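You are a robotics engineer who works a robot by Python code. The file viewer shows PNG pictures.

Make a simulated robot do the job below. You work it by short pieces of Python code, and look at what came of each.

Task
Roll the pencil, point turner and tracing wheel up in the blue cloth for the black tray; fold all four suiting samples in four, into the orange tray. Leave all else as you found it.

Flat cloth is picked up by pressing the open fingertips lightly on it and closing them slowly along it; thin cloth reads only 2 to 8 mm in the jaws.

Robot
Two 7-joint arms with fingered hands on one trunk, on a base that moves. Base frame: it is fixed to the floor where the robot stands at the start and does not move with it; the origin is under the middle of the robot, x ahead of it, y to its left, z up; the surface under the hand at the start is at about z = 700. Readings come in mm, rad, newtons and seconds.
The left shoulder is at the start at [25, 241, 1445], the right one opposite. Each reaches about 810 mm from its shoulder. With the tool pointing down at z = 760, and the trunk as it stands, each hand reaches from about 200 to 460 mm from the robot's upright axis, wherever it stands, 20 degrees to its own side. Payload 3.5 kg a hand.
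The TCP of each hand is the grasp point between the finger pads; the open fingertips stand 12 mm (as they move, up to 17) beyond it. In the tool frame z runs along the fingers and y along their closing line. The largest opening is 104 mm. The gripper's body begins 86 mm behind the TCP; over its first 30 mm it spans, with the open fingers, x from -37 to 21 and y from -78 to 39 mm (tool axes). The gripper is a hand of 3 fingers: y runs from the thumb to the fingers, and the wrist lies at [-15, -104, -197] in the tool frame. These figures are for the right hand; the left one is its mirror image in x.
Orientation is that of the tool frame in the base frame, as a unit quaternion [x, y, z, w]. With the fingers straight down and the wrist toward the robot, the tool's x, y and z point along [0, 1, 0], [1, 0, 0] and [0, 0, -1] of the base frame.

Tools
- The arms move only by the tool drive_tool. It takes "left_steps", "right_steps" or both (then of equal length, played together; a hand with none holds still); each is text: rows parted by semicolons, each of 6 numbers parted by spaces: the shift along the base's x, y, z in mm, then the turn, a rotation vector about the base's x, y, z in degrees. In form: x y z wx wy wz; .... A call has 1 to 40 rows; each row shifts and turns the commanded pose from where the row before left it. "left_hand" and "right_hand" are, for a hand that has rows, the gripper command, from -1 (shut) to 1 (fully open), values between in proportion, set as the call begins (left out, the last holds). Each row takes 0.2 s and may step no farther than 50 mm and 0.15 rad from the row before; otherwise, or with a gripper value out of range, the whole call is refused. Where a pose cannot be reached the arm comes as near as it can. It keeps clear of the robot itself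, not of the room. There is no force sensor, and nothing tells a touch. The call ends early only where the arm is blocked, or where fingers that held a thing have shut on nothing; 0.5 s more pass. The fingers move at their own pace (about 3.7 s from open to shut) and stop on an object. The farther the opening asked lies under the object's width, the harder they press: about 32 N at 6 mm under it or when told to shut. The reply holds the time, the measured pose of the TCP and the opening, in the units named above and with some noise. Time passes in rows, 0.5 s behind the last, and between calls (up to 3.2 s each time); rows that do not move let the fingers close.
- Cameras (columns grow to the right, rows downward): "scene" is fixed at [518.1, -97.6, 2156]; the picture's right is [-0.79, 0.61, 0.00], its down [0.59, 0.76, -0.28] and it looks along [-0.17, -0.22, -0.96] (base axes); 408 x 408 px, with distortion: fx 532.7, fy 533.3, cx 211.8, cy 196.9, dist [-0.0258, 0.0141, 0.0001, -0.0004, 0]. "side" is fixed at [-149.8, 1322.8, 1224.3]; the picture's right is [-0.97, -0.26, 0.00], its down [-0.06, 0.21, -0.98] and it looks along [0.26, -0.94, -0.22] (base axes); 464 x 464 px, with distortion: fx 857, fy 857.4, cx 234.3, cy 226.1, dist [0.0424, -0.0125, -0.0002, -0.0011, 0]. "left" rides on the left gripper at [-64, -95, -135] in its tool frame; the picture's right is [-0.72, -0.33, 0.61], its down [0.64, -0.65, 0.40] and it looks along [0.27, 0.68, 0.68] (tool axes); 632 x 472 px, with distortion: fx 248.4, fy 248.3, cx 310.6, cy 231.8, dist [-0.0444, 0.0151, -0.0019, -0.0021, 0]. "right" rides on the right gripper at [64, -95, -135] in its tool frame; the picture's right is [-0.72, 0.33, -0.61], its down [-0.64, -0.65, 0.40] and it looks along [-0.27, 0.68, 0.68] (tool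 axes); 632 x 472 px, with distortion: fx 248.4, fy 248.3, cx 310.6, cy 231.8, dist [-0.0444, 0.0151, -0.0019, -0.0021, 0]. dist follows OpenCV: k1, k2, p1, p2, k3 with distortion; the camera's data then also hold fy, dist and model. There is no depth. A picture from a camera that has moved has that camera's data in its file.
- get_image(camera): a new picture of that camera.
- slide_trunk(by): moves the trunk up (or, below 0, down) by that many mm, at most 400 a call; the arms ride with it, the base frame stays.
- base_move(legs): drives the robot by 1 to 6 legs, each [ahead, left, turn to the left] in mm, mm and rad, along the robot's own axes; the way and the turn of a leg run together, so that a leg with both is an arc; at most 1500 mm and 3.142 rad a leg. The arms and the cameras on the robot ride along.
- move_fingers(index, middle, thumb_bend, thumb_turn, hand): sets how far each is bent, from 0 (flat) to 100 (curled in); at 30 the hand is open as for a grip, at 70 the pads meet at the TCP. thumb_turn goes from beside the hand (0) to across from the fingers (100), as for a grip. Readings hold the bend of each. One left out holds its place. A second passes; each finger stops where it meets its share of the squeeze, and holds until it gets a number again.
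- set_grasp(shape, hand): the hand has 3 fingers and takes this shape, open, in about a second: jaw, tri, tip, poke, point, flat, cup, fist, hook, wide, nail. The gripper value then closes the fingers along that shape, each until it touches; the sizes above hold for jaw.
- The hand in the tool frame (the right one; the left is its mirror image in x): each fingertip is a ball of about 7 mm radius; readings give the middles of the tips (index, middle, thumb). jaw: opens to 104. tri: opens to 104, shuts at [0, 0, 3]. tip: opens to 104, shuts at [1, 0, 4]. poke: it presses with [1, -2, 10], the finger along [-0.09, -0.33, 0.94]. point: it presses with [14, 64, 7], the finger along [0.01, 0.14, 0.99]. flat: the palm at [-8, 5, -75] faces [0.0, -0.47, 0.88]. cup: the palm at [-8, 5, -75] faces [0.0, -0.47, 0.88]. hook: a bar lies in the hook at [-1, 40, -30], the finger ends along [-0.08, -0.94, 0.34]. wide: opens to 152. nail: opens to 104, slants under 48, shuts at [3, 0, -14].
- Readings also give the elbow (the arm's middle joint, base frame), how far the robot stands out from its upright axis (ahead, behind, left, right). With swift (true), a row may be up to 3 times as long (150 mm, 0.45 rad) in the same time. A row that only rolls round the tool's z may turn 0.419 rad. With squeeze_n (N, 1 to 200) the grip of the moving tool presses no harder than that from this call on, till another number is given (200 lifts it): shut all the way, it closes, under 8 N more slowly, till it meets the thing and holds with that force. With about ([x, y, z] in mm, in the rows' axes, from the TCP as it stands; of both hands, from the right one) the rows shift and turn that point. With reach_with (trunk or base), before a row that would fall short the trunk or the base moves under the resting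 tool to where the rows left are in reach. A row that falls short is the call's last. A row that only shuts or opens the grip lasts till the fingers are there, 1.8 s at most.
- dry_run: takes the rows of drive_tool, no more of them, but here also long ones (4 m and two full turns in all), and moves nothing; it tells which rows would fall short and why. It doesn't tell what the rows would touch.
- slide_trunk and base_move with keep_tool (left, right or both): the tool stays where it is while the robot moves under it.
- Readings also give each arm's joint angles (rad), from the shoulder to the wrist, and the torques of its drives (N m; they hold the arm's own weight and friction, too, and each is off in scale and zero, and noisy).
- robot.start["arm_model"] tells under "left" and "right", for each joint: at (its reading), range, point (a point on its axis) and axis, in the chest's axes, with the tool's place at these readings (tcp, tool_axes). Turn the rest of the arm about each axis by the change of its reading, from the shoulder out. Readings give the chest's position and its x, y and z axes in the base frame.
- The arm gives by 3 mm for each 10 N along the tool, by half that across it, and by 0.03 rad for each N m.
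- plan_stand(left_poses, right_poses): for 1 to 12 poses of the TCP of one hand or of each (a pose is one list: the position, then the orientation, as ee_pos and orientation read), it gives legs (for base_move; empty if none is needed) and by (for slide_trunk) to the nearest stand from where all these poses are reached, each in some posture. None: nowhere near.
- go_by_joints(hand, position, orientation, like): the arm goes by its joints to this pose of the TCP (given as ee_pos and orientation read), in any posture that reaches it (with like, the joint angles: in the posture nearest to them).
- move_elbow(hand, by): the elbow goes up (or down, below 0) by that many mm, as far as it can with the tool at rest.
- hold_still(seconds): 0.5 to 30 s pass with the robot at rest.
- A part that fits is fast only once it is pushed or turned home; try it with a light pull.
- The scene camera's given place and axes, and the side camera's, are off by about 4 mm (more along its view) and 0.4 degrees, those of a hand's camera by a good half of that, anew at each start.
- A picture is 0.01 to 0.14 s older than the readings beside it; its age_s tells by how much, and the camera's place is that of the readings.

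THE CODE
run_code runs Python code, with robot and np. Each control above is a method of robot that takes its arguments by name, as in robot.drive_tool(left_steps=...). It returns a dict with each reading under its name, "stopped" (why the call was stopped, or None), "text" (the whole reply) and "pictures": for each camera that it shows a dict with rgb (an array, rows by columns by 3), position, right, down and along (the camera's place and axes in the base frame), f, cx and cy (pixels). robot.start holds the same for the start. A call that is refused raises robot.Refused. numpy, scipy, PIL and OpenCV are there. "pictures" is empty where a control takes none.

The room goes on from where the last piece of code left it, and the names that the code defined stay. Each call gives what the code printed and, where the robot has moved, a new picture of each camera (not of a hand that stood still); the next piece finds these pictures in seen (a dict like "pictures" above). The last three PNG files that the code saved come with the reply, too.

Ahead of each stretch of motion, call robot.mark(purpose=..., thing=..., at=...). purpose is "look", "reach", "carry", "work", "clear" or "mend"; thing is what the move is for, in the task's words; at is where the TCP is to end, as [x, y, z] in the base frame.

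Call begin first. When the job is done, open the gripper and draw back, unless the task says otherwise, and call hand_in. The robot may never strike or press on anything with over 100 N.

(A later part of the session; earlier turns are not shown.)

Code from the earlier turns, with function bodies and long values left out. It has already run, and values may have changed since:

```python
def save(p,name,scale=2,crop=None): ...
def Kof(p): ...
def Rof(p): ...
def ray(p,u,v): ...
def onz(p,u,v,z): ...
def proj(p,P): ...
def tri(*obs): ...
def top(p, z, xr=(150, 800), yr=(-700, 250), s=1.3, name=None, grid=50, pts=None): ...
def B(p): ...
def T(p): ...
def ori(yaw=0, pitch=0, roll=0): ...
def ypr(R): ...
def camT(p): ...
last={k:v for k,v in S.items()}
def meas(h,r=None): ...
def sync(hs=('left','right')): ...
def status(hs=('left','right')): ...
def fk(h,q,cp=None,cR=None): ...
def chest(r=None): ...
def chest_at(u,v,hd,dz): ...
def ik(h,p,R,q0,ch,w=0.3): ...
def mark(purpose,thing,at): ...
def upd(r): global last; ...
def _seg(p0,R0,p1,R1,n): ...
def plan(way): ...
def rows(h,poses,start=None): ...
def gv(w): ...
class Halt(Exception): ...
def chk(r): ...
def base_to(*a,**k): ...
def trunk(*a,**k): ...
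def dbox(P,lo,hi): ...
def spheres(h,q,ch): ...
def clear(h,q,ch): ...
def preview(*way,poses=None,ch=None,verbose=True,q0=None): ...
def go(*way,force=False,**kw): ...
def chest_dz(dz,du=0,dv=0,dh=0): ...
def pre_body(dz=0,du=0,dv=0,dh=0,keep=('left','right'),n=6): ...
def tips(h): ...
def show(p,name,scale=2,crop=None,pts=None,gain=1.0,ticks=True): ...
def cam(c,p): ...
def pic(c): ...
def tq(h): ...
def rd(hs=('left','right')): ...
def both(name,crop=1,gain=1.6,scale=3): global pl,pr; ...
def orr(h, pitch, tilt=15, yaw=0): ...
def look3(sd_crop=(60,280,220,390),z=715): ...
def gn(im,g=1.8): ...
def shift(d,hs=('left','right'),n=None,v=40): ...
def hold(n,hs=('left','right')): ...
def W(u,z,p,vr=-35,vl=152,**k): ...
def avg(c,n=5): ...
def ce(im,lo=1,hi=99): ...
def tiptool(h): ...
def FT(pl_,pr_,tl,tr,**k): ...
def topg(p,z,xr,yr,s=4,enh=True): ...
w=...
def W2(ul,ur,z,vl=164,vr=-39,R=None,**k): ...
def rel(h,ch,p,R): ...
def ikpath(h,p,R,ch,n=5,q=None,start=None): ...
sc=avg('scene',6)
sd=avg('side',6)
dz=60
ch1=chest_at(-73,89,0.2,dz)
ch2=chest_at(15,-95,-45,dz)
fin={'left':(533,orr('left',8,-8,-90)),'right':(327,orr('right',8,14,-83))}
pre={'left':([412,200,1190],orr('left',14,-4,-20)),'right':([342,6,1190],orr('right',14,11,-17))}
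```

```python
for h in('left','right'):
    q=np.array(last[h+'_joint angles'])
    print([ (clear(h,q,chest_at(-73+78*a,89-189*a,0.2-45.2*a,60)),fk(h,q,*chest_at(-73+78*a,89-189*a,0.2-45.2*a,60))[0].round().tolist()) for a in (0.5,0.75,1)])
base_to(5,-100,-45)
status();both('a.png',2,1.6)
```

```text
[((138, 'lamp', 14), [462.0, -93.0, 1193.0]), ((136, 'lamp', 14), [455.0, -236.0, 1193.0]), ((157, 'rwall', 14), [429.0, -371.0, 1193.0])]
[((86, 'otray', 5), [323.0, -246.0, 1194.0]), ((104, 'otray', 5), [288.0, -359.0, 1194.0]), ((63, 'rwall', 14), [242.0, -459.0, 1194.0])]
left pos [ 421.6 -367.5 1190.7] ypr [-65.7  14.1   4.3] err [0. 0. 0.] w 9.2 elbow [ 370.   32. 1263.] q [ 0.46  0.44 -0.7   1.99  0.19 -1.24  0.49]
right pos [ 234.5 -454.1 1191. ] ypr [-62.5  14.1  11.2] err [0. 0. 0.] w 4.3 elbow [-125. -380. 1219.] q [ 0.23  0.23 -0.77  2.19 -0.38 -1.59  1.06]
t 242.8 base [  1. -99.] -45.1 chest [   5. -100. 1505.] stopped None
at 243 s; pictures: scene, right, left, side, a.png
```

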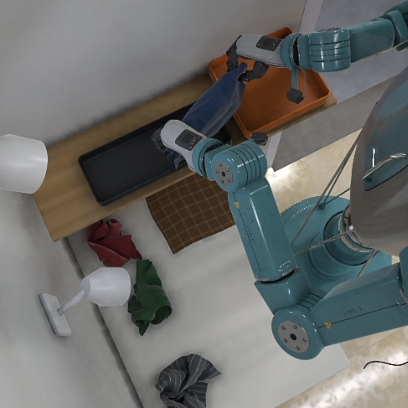

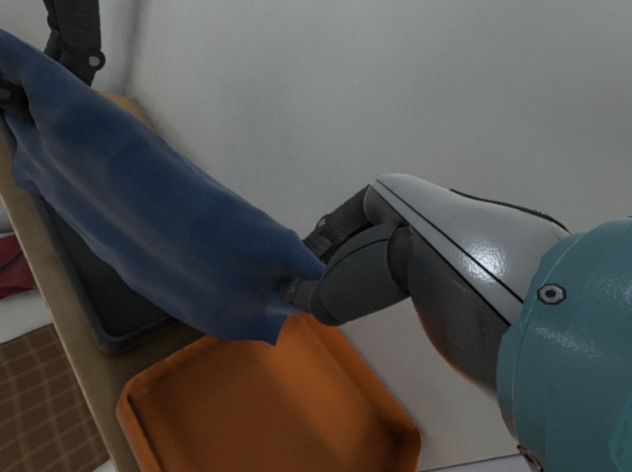

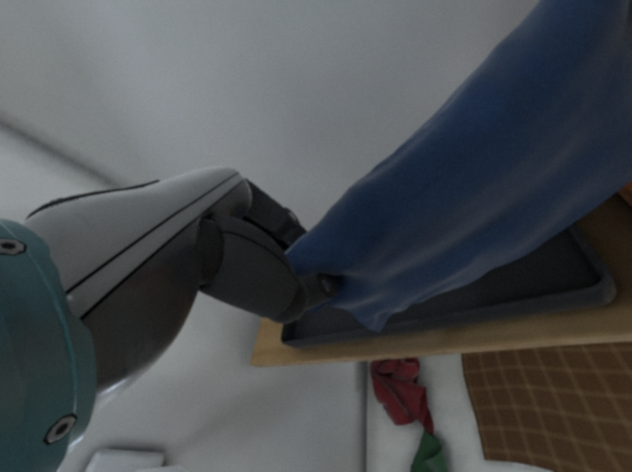

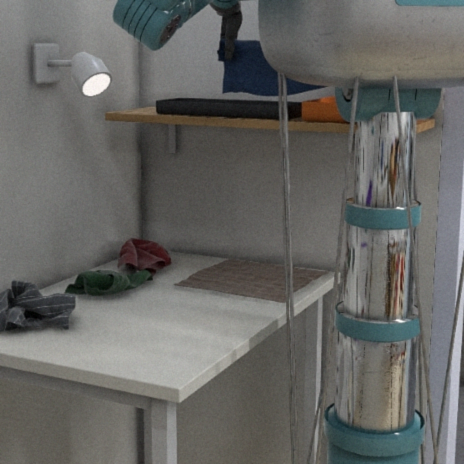

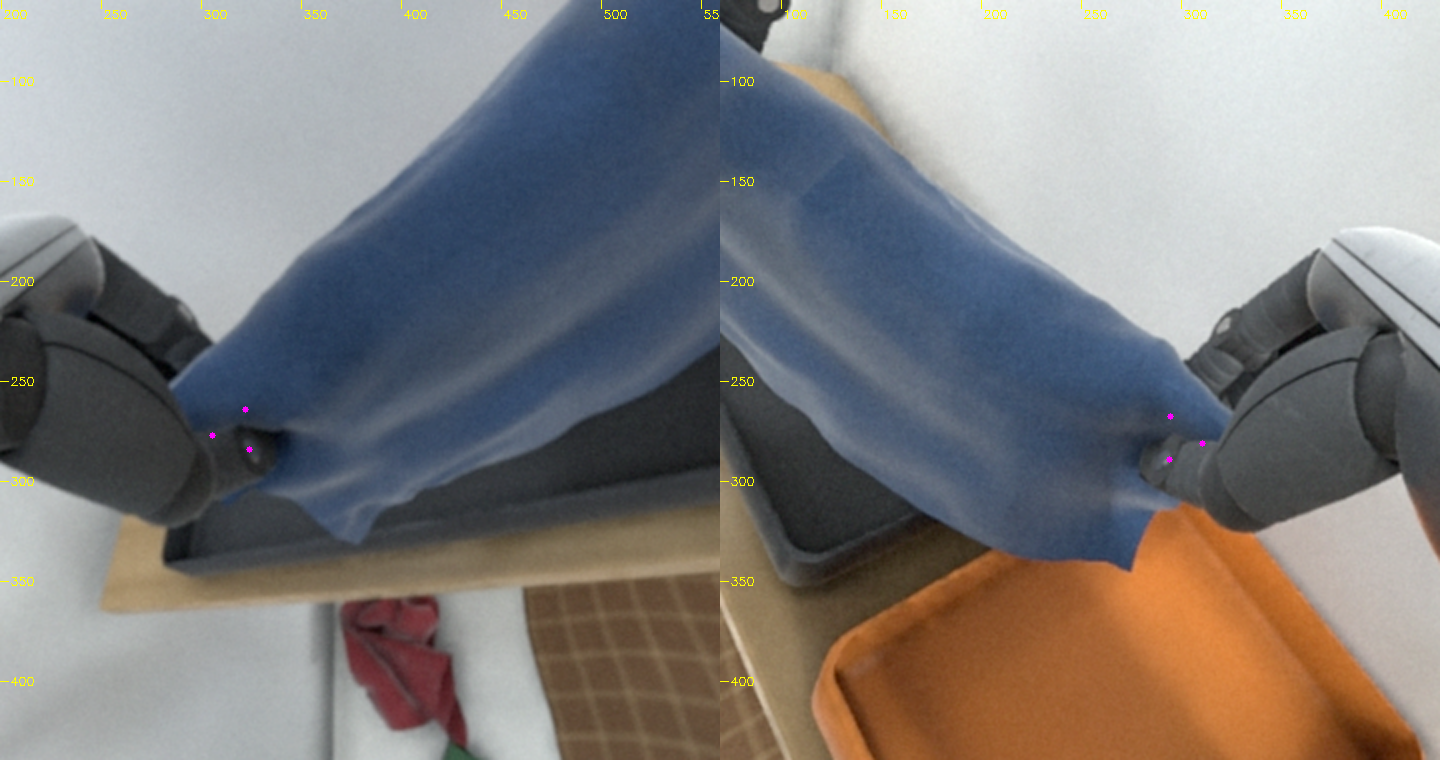

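```python
pl=avg('left',6);pr=avg('right',6)
show(pl,'a.png',4,(240,190,632,400),None,2.5);show(pr,'b.png',4,(0,160,440,472),None,2.0)
sd=avg('side',6);show(sd,'c.png',5,(90,40,370,150),[[597,-369,z] for z in (1040,1050,1060,1070,1080)]+[[287,-376,z] for z in (1040,1050,1060,1070,1080)],1.6)
```

```text
at 243 s; pictures: a.png, b.png, c.png
```

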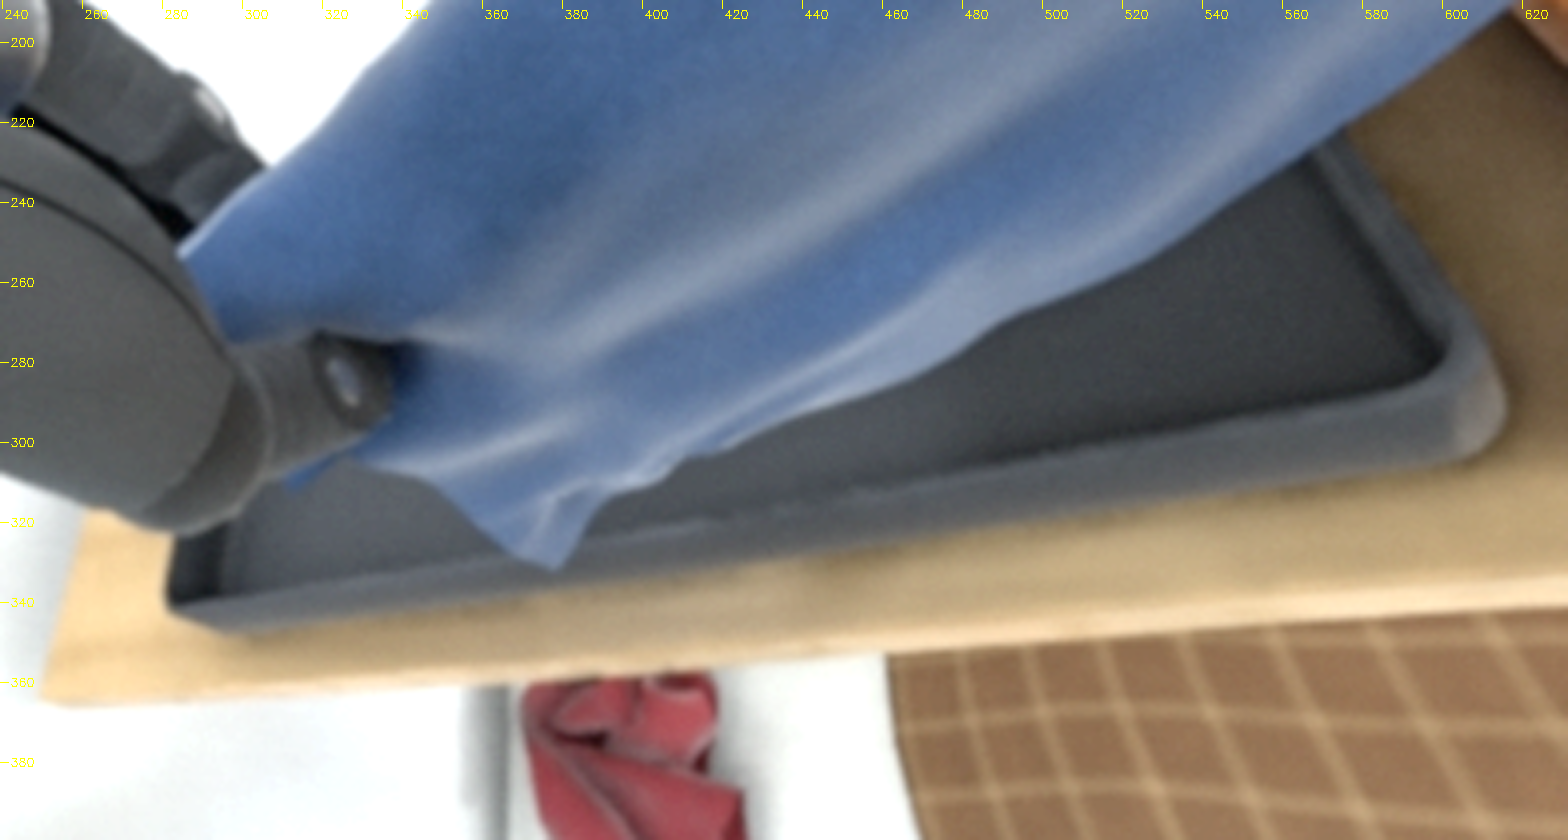

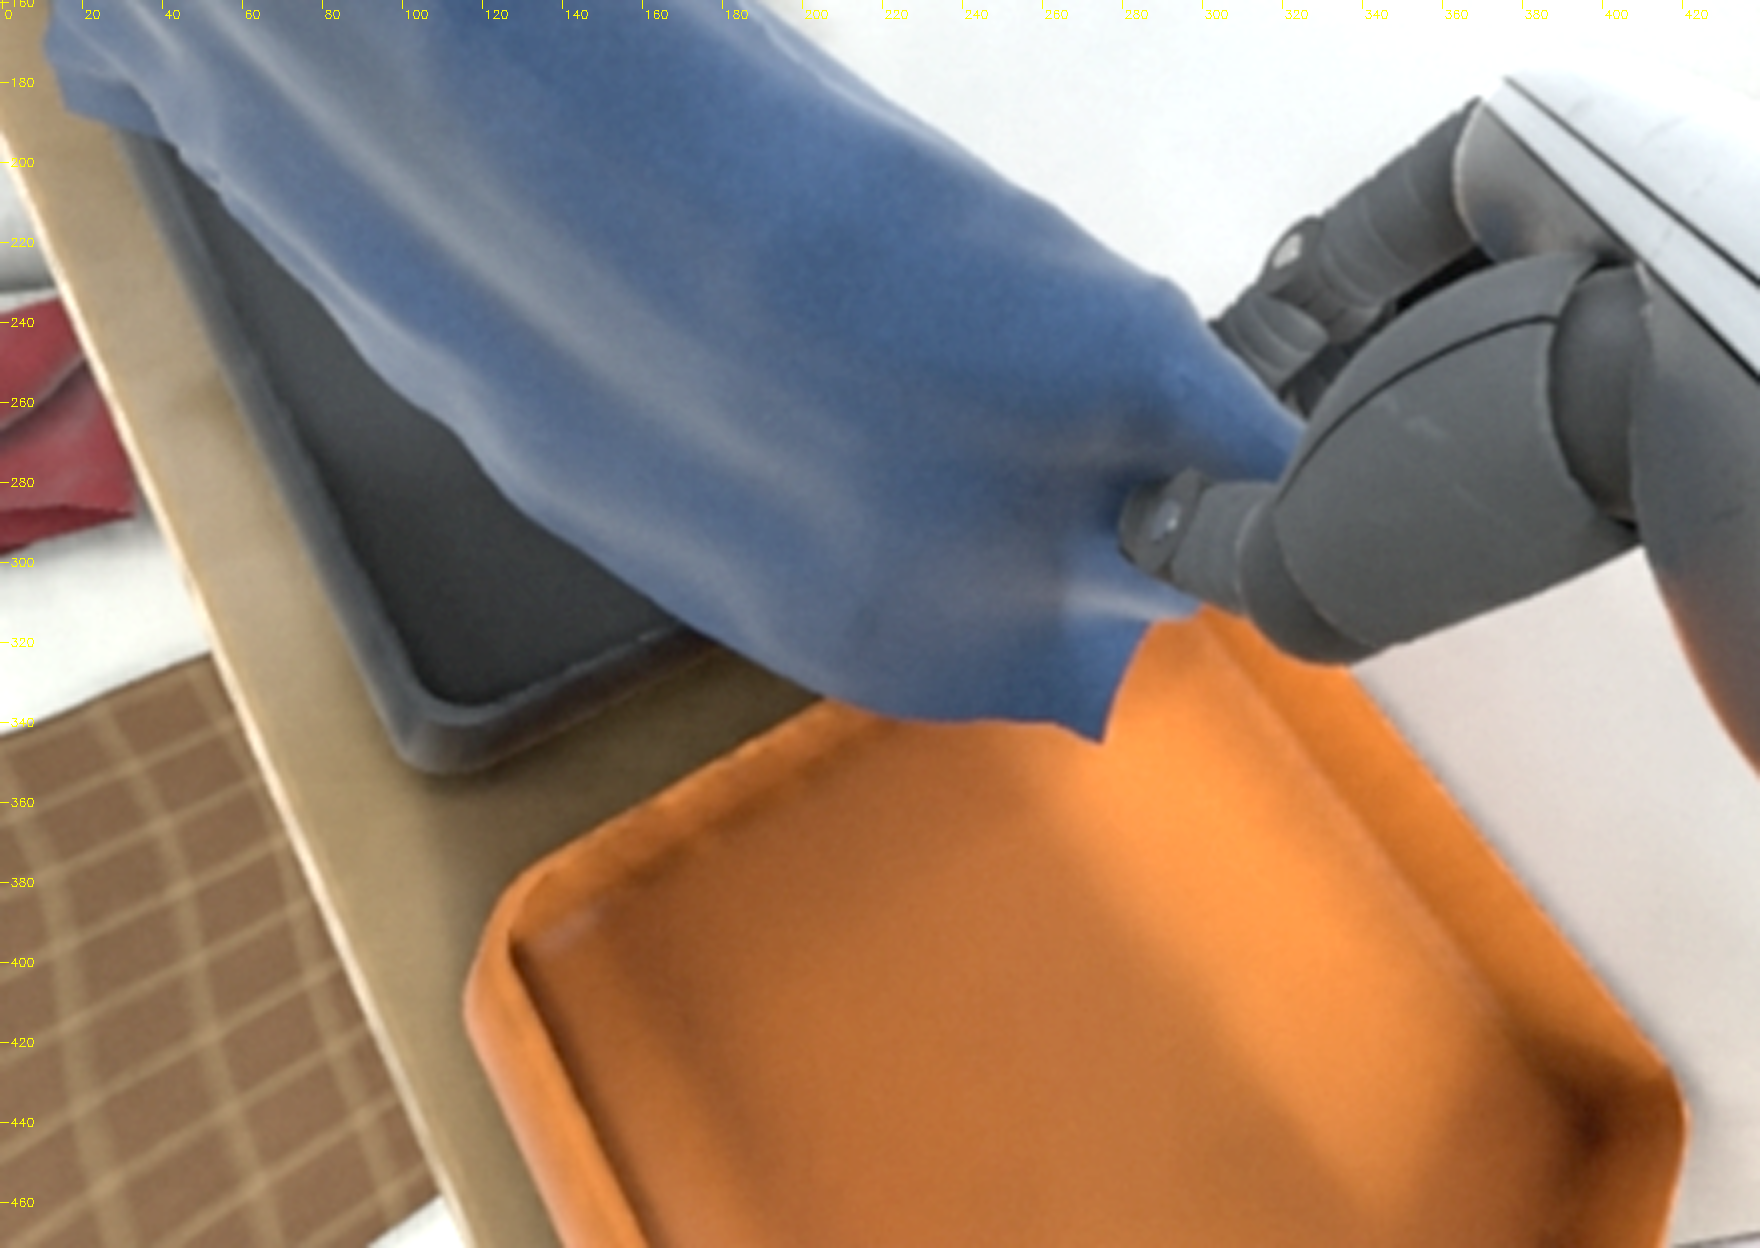

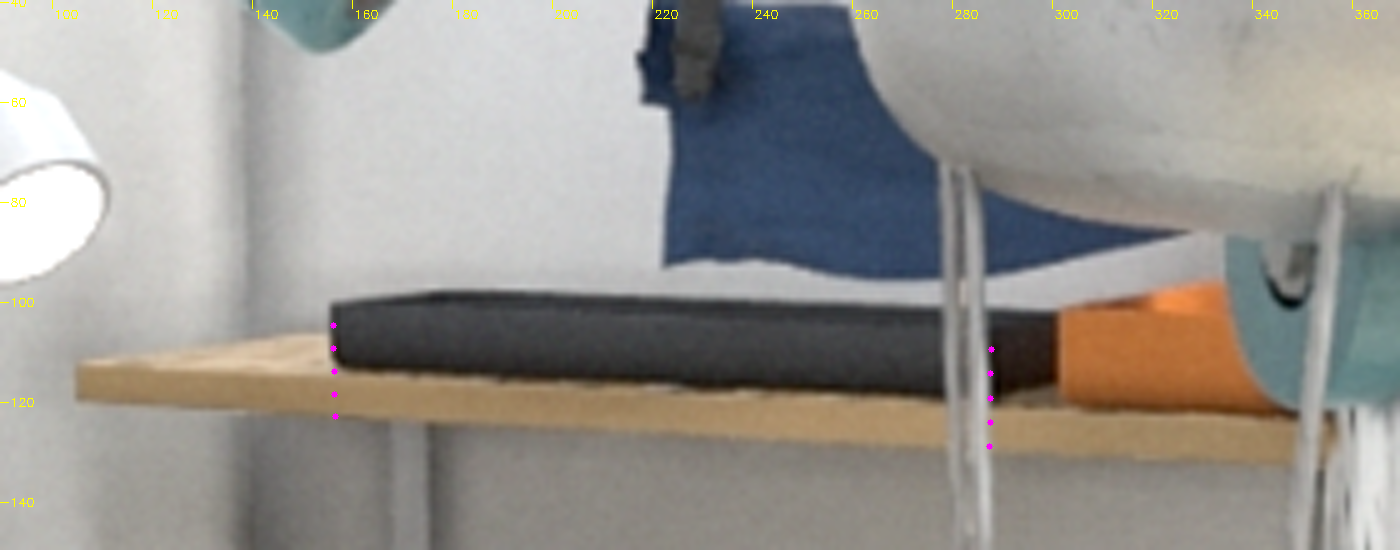

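```python
print('rim inner corner',tri((pl,598,284),(pr,109,335)),tri((pl,598,284),(pr,109,335),(sc,228.5,138)))
print('foot outer corner',tri((pl,611,301),(pr,106,351)))
print('far-left rim corner',tri((pl,282,342),(sc,101.5,204)),tri((pl,282,342),(sc,101.5,204),(sd,157,100.5)))
print('shelf corner top',tri((pl,250.5,362),(sc,54,240)),tri((pl,250.5,362),(sc,54,240),(sd,105,112.5)))
# near rim / shelf edge as lines: intersect the planes of the two hand cameras with the scene camera's
for z in (1080,1085,1090,1095):
    print(z,'L',[onz(pl,*p,z).round()[:2].tolist() for p in [(300,337.5),(450,312),(580,288.5)]],'R',[onz(pr,*p,z).round()[:2].tolist() for p in [(50,219),(100,326)]],'S',[onz(sc,*p,z).round()[:2].tolist() for p in [(106,201),(226,139.5)]])
for z in (1050,1055,1060,1065):
    print(z,'L',[onz(pl,*p,z).round()[:2].tolist() for p in [(300,347.5),(450,327),(590,305)]],'R',[onz(pr,*p,z).round()[:2].tolist() for p in [(30,196),(95,340)]])
print('tail corners',tri((pl,378,332),(pr,15,186)),tri((pl,378,332),(sd,222.5,93)))
```

```text
rim inner corner (array([ 290. , -367.5, 1096.4]), [0.3, 0.3]) (array([ 291.7, -371.2, 1092.5]), [3.1, 2.6, 5.2])
foot outer corner (array([ 288. , -366.3, 1072.8]), [0.7, 0.7])
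far-left rim corner (array([ 596. , -368. , 1089.3]), [0.5, 0.5]) (array([ 595.3, -368.2, 1089.2]), [0.9, 0.7, 1.2])
shelf corner top (array([ 718.6, -353.4, 1059.2]), [0.3, 0.3]) (array([ 719.7, -353.1, 1058.9]), [0.6, 1.0, 1.3])
1080 L [[571.0, -373.0], [378.0, -373.0], [297.0, -373.0]] R [[420.0, -370.0], [306.0, -369.0]] S [[585.0, -373.0], [297.0, -380.0]]
1085 L [[564.0, -371.0], [376.0, -371.0], [297.0, -371.0]] R [[415.0, -369.0], [304.0, -368.0]] S [[585.0, -372.0], [298.0, -378.0]]
1090 L [[558.0, -369.0], [375.0, -369.0], [297.0, -369.0]] R [[411.0, -368.0], [302.0, -367.0]] S [[585.0, -370.0], [299.0, -377.0]]
1095 L [[552.0, -367.0], [373.0, -367.0], [298.0, -367.0]] R [[406.0, -367.0], [300.0, -366.0]] S [[585.0, -368.0], [300.0, -375.0]]
1050 L [[604.0, -371.0], [391.0, -372.0], [296.0, -373.0]] R [[482.0, -370.0], [309.0, -368.0]]
1055 L [[598.0, -369.0], [390.0, -370.0], [297.0, -371.0]] R [[477.0, -369.0], [307.0, -367.0]]
1060 L [[592.0, -368.0], [388.0, -368.0], [297.0, -369.0]] R [[471.0, -368.0], [305.0, -366.0]]
1065 L [[586.0, -366.0], [386.0, -366.0], [297.0, -368.0]] R [[466.0, -367.0], [303.0, -365.0]]
tail corners (array([ 426.5, -353.5, 1113.7]), [0.1, 0.1]) (array([ 427.1, -354.6, 1111. ]), [1.0, 1.0])
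at 243 s; pictures: none, as the robot has not moved
```

```python
def clear(h,q,ch):
    sp=spheres(h,q,ch);P=sp[:,:3];r_=sp[:,3]
    d={'shelf':dbox(P,(30,-560,1040),(757,-350,1061))-r_,'otray':dbox(P,(35,-560,1050),(258,-358,1102))-r_,'btray':dbox(P,(283,-494,1050),(604,-365,1092))-r_,
       'lamp':dbox(P,(585,-235,1100),(757,-140,1210))-r_,'wall':757-P[:,0]-r_,'rwall':P[:,1]+550-r_,'table':dbox(P,(223,-540,600),(749,195,703))-r_}
    k=min(d,key=lambda k:d[k].min());return round(float(d[k].min())),k,int(d[k].argmin())
def WT(v,z,p,**k): return dict(left=([539,v,z],orr('left',p,-7,-90)),right=([333,v,z],orr('right',p,11,-85)),**k)
w=[dict(left=([488,-425,1188],orr('left',11,-5,-79)),right=([287,-468,1188],orr('right',11,11,-75)),v=25),WT(-483,1183,7,v=25),WT(-486,1156,6,v=14)]
preview(*w,WT(-445,1105,2),WT(-412,1078,0))
go(*w)
status();both('a.png',2,2.0);sd=avg('side',6);show(sd,'c.png',5,(90,30,370,150),None,1.6)
```

```text
Traceback (most recent call last):
  File "code96", line 7, in <module>
    w=[dict(left=([488,-425,1188],orr('left',11,-5,-79)),right=([287,-468,1188],orr('right',11,11,-75)),v=25),WT(-483,1183,7,v=25),WT(-486,1156,6,v=14)]
                                                                                                              ~~^^^^^^^^^^^^^^^^^^
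TypeError: WT() got multiple values for argument 'v'
at 243 s; pictures: none, as the robot has not moved
```

```python
def WT(y,z,p,**k): return dict(left=([539,y,z],orr('left',p,-7,-90)),right=([333,y,z],orr('right',p,11,-85)),**k)
w=[dict(left=([488,-425,1188],orr('left',11,-5,-79)),right=([287,-468,1188],orr('right',11,11,-75)),v=25),WT(-483,1183,7,v=25),WT(-486,1156,6,v=14)]
preview(*w,WT(-445,1105,2),WT(-412,1078,0))
go(*w)
status();both('a.png',2,2.0);sd=avg('side',6);show(sd,'c.png',5,(90,30,370,150),None,1.6)
```

```text
left 14 rows; clearance (33, 'rwall', 14, 9) ik err 0.0 end elbow [ 386.  -70. 1311.] q [ 0.79  0.22 -0.59  0.9   0.8  -0.92 -0.62] ext 548
right 14 rows; clearance (32, 'rwall', 14, 9) ik err 0.0 end elbow [  -3. -362. 1253.] q [ 0.52 -0.09 -0.99  1.37 -0.28 -1.62  1.7 ] ext 485
left pos [ 538.7 -486.6 1156.1] ypr [-90.    6.1   7.4] err [-0.3 -0.6  0.1] w 9.2 elbow [ 398. -115. 1365.] q [ 1.03  0.16 -0.78  0.74  0.97 -0.83 -0.55]
right pos [ 332.9 -486.4 1155.4] ypr [-84.9   6.3  10.9] err [-0.1 -0.4 -0.6] w 3.8 elbow [-1.000e+00 -3.960e+02  1.268e+03] q [ 0.61 -0.02 -0.87  1.51 -0.31 -1.7   1.5 ]
t 245.2 base [  1. -99.] -45.1 chest [   5. -100. 1505.] stopped None
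at 246 s; pictures: scene, right, left, side, a.png, c.png
```

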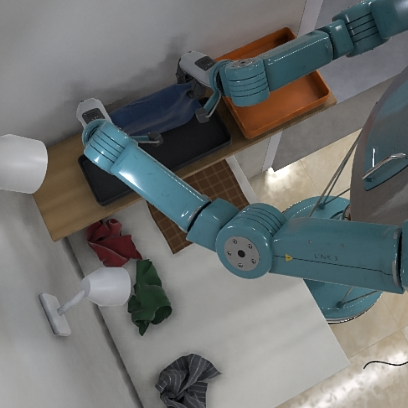

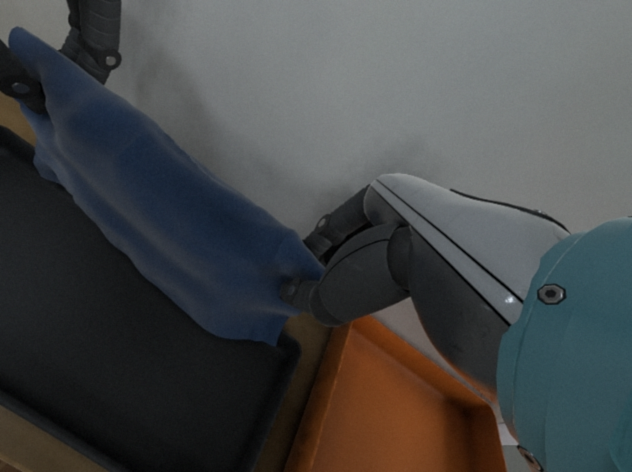

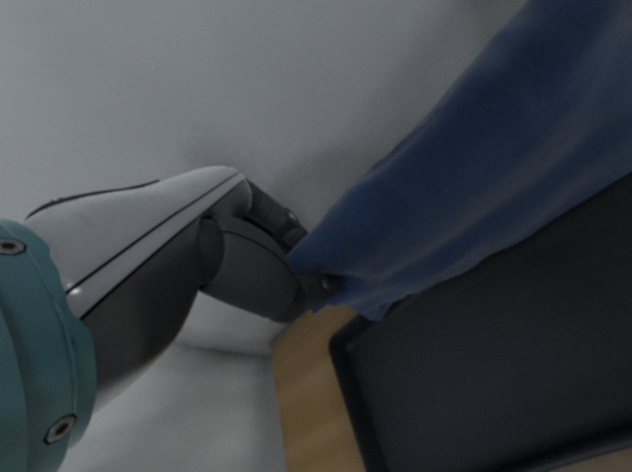

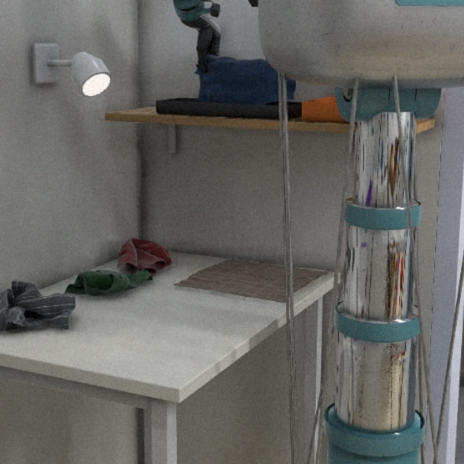

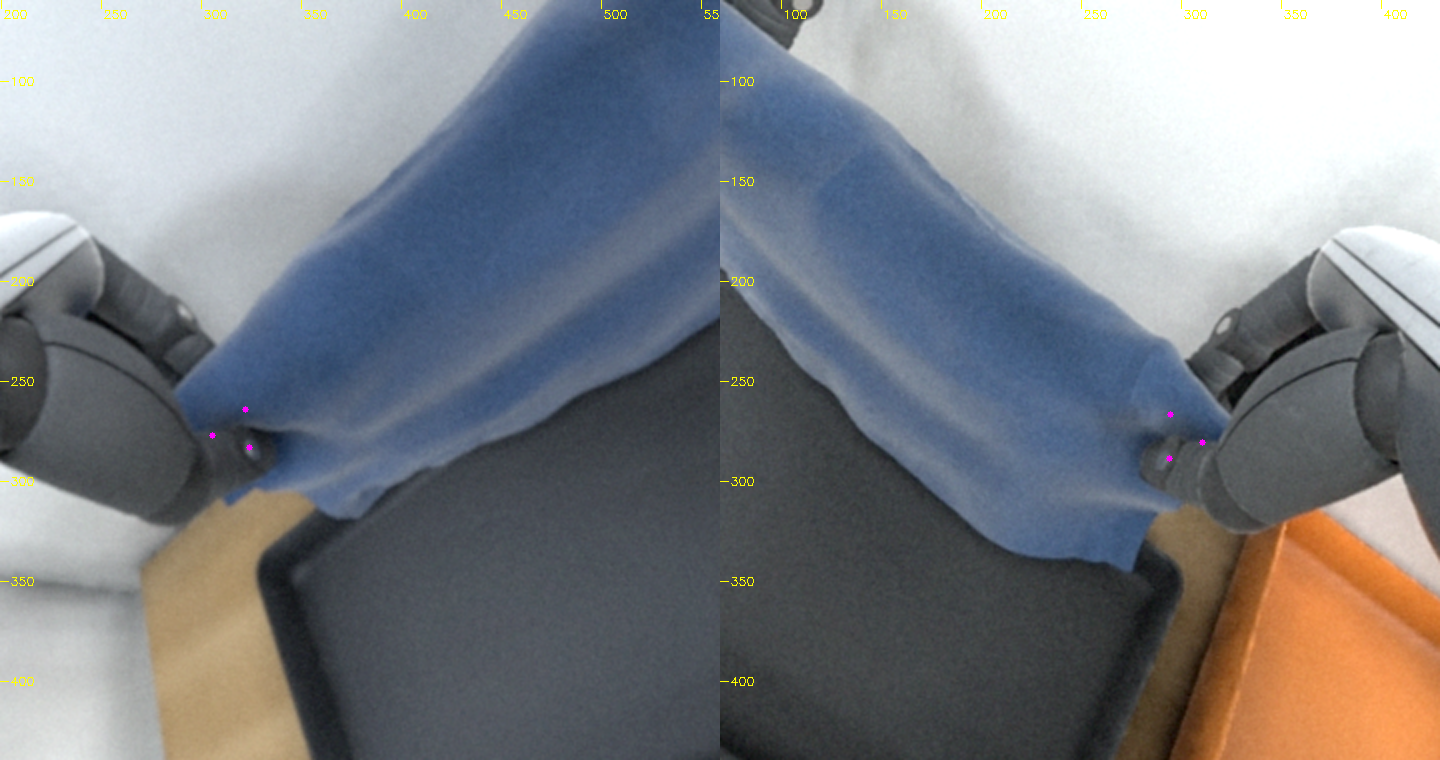

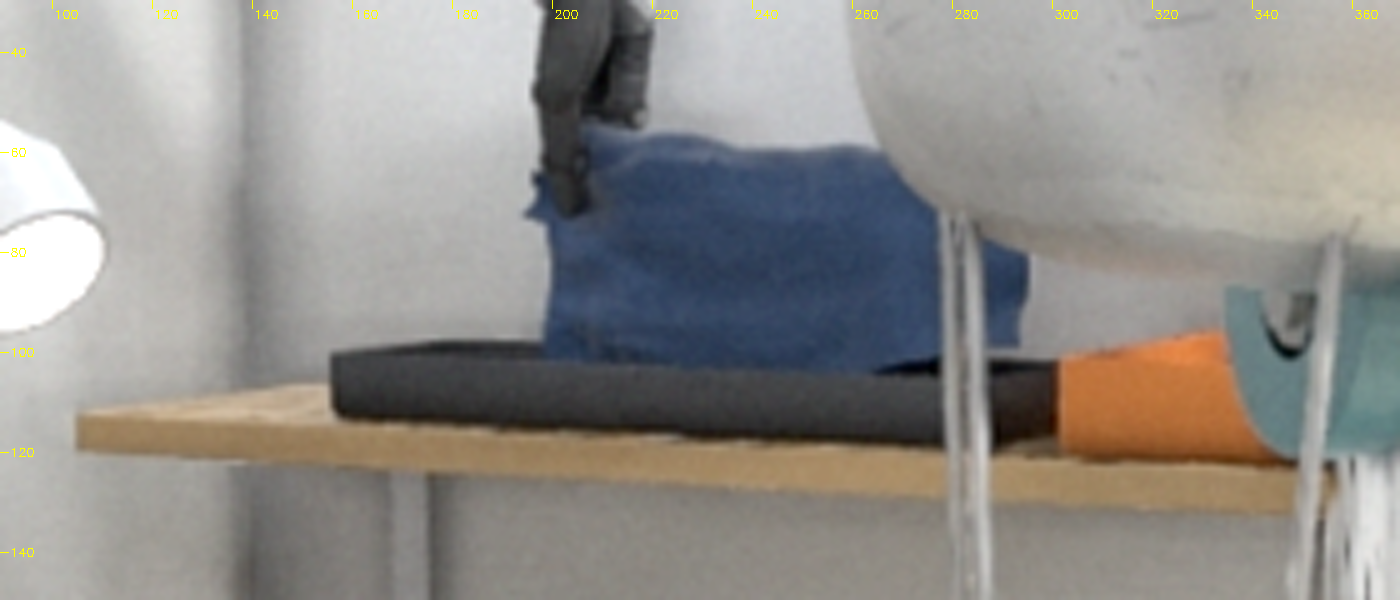

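```python
def WT2(yl,zl,yr,zr,p,**k): return dict(left=([539,yl,zl],orr('left',p,-7,-90)),right=([333,yr,zr],orr('right',p,11,-85)),**k)
go(WT2(-481,1138,-485,1126,3,n=3),WT2(-458,1119,-461,1110,0,n=4))
status();both('a.png',2,2.0);sd=avg('side',6);show(sd,'c.png',5,(90,30,370,150),None,1.6)
show(avg('scene',4),'b.png',5,(60,60,260,230),None,1.8)
```

```text
left pos [ 538.5 -458.2 1118.5] ypr [-89.9  -0.1   7. ] err [-0.5 -0.2 -0.5] w 9.2 elbow [ 396. -111. 1358.] q [ 1.    0.17 -0.81  0.71  0.95 -0.87 -0.56]
right pos [ 333.1 -461.  1110.2] ypr [-85.   -0.1  11. ] err [ 0.1 -0.   0.2] w 3.8 elbow [  -4. -391. 1263.] q [ 0.59 -0.02 -0.92  1.43 -0.21 -1.64  1.6 ]
t 247.6 base [  1. -99.] -45.1 chest [   5. -100. 1505.] stopped None
at 248 s; pictures: scene, right, left, side, a.png, c.png, b.png
```

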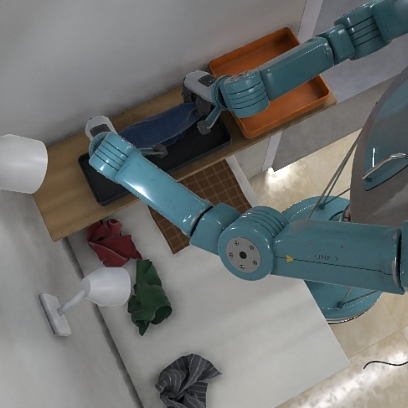

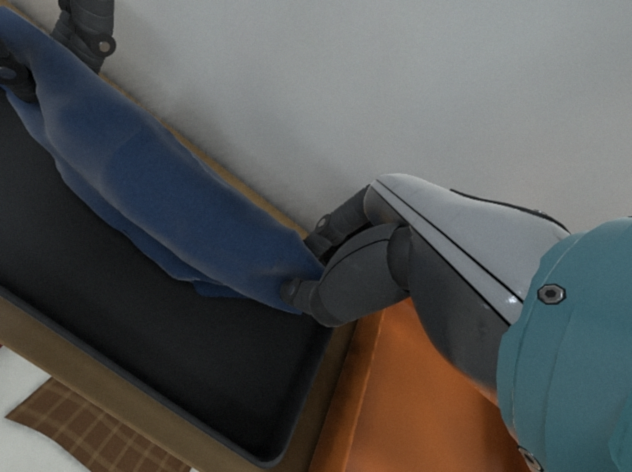

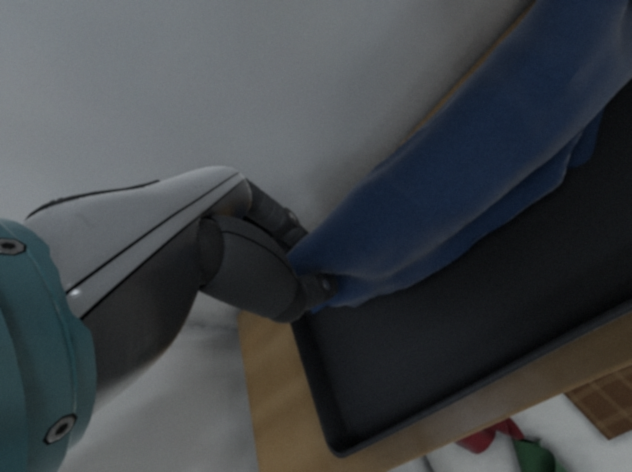

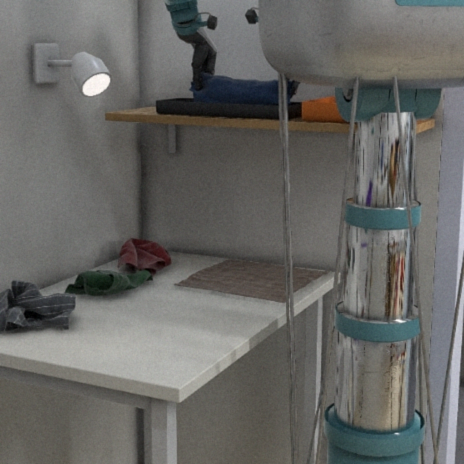

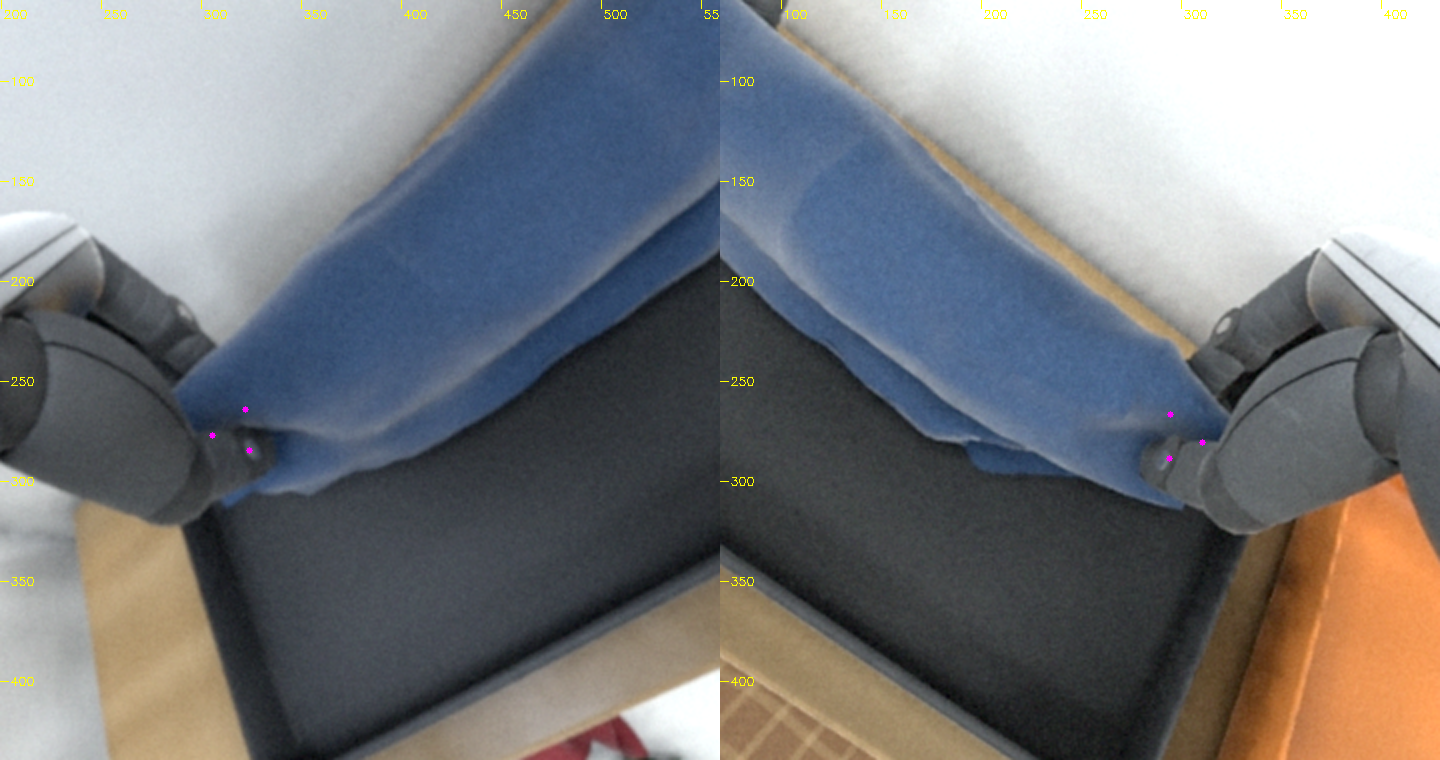

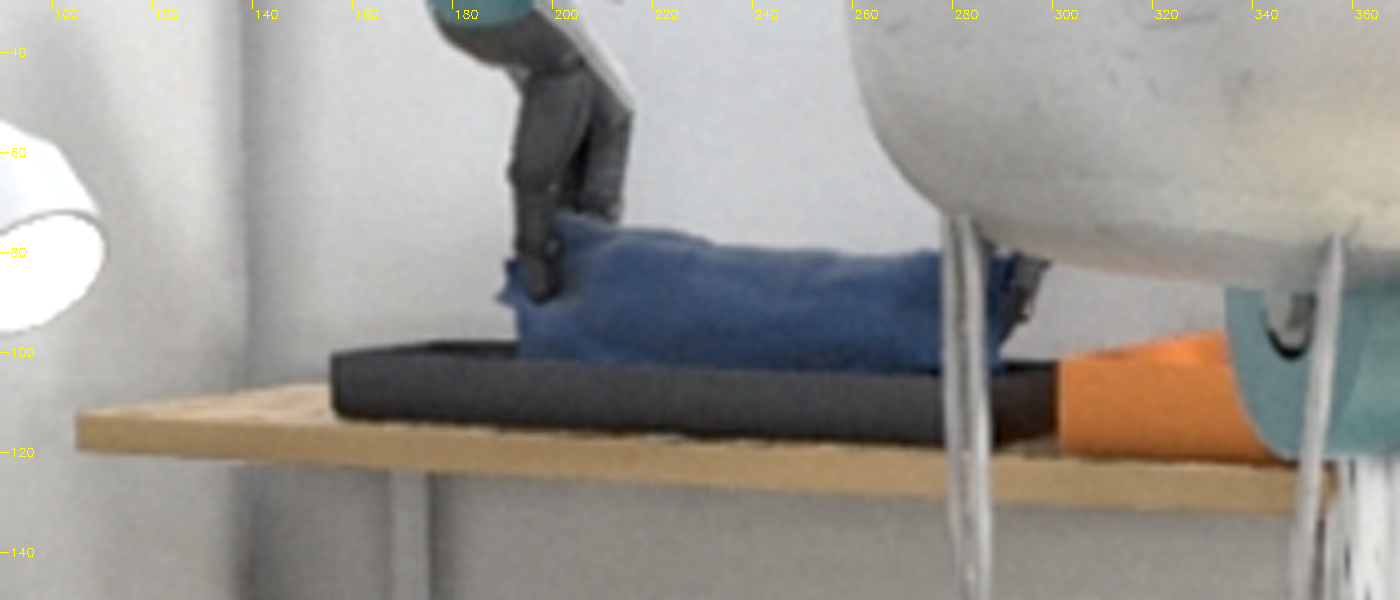

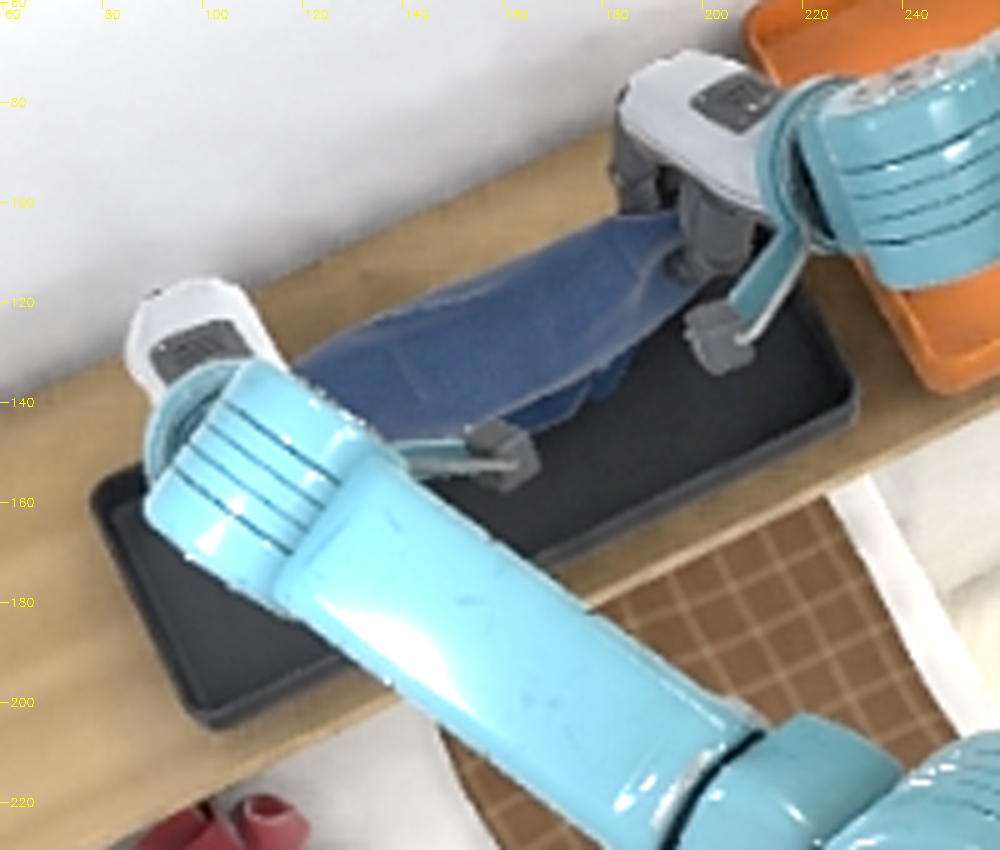

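```python
go(WT2(-430,1112,-431,1104,-2,n=4),WT2(-408,1103,-408,1097,-2,n=3))
status();both('a.png',2,2.0);sd=avg('side',6);show(sd,'c.png',5,(90,30,370,150),None,1.6)
show(avg('scene',4),'b.png',5,(60,60,260,230),None,1.8)
```

```text
left pos [ 538.6 -407.5 1102.8] ypr [-89.9  -1.9   6.9] err [-0.4  0.5 -0.2] w 9.2 elbow [ 411.  -58. 1331.] q [ 0.87  0.33 -0.82  0.99  0.92 -0.94 -0.46]
right pos [ 333.3 -407.8 1097.4] ypr [-84.9  -1.9  11.1] err [0.3 0.2 0.4] w 3.8 elbow [   5. -396. 1271.] q [ 0.65 -0.02 -1.13  1.43 -0.08 -1.7   1.8 ]
t 249.6 base [  1. -99.] -45.1 chest [   5. -100. 1505.] stopped None
at 250 s; pictures: scene, right, left, side, a.png, c.png, b.png
```

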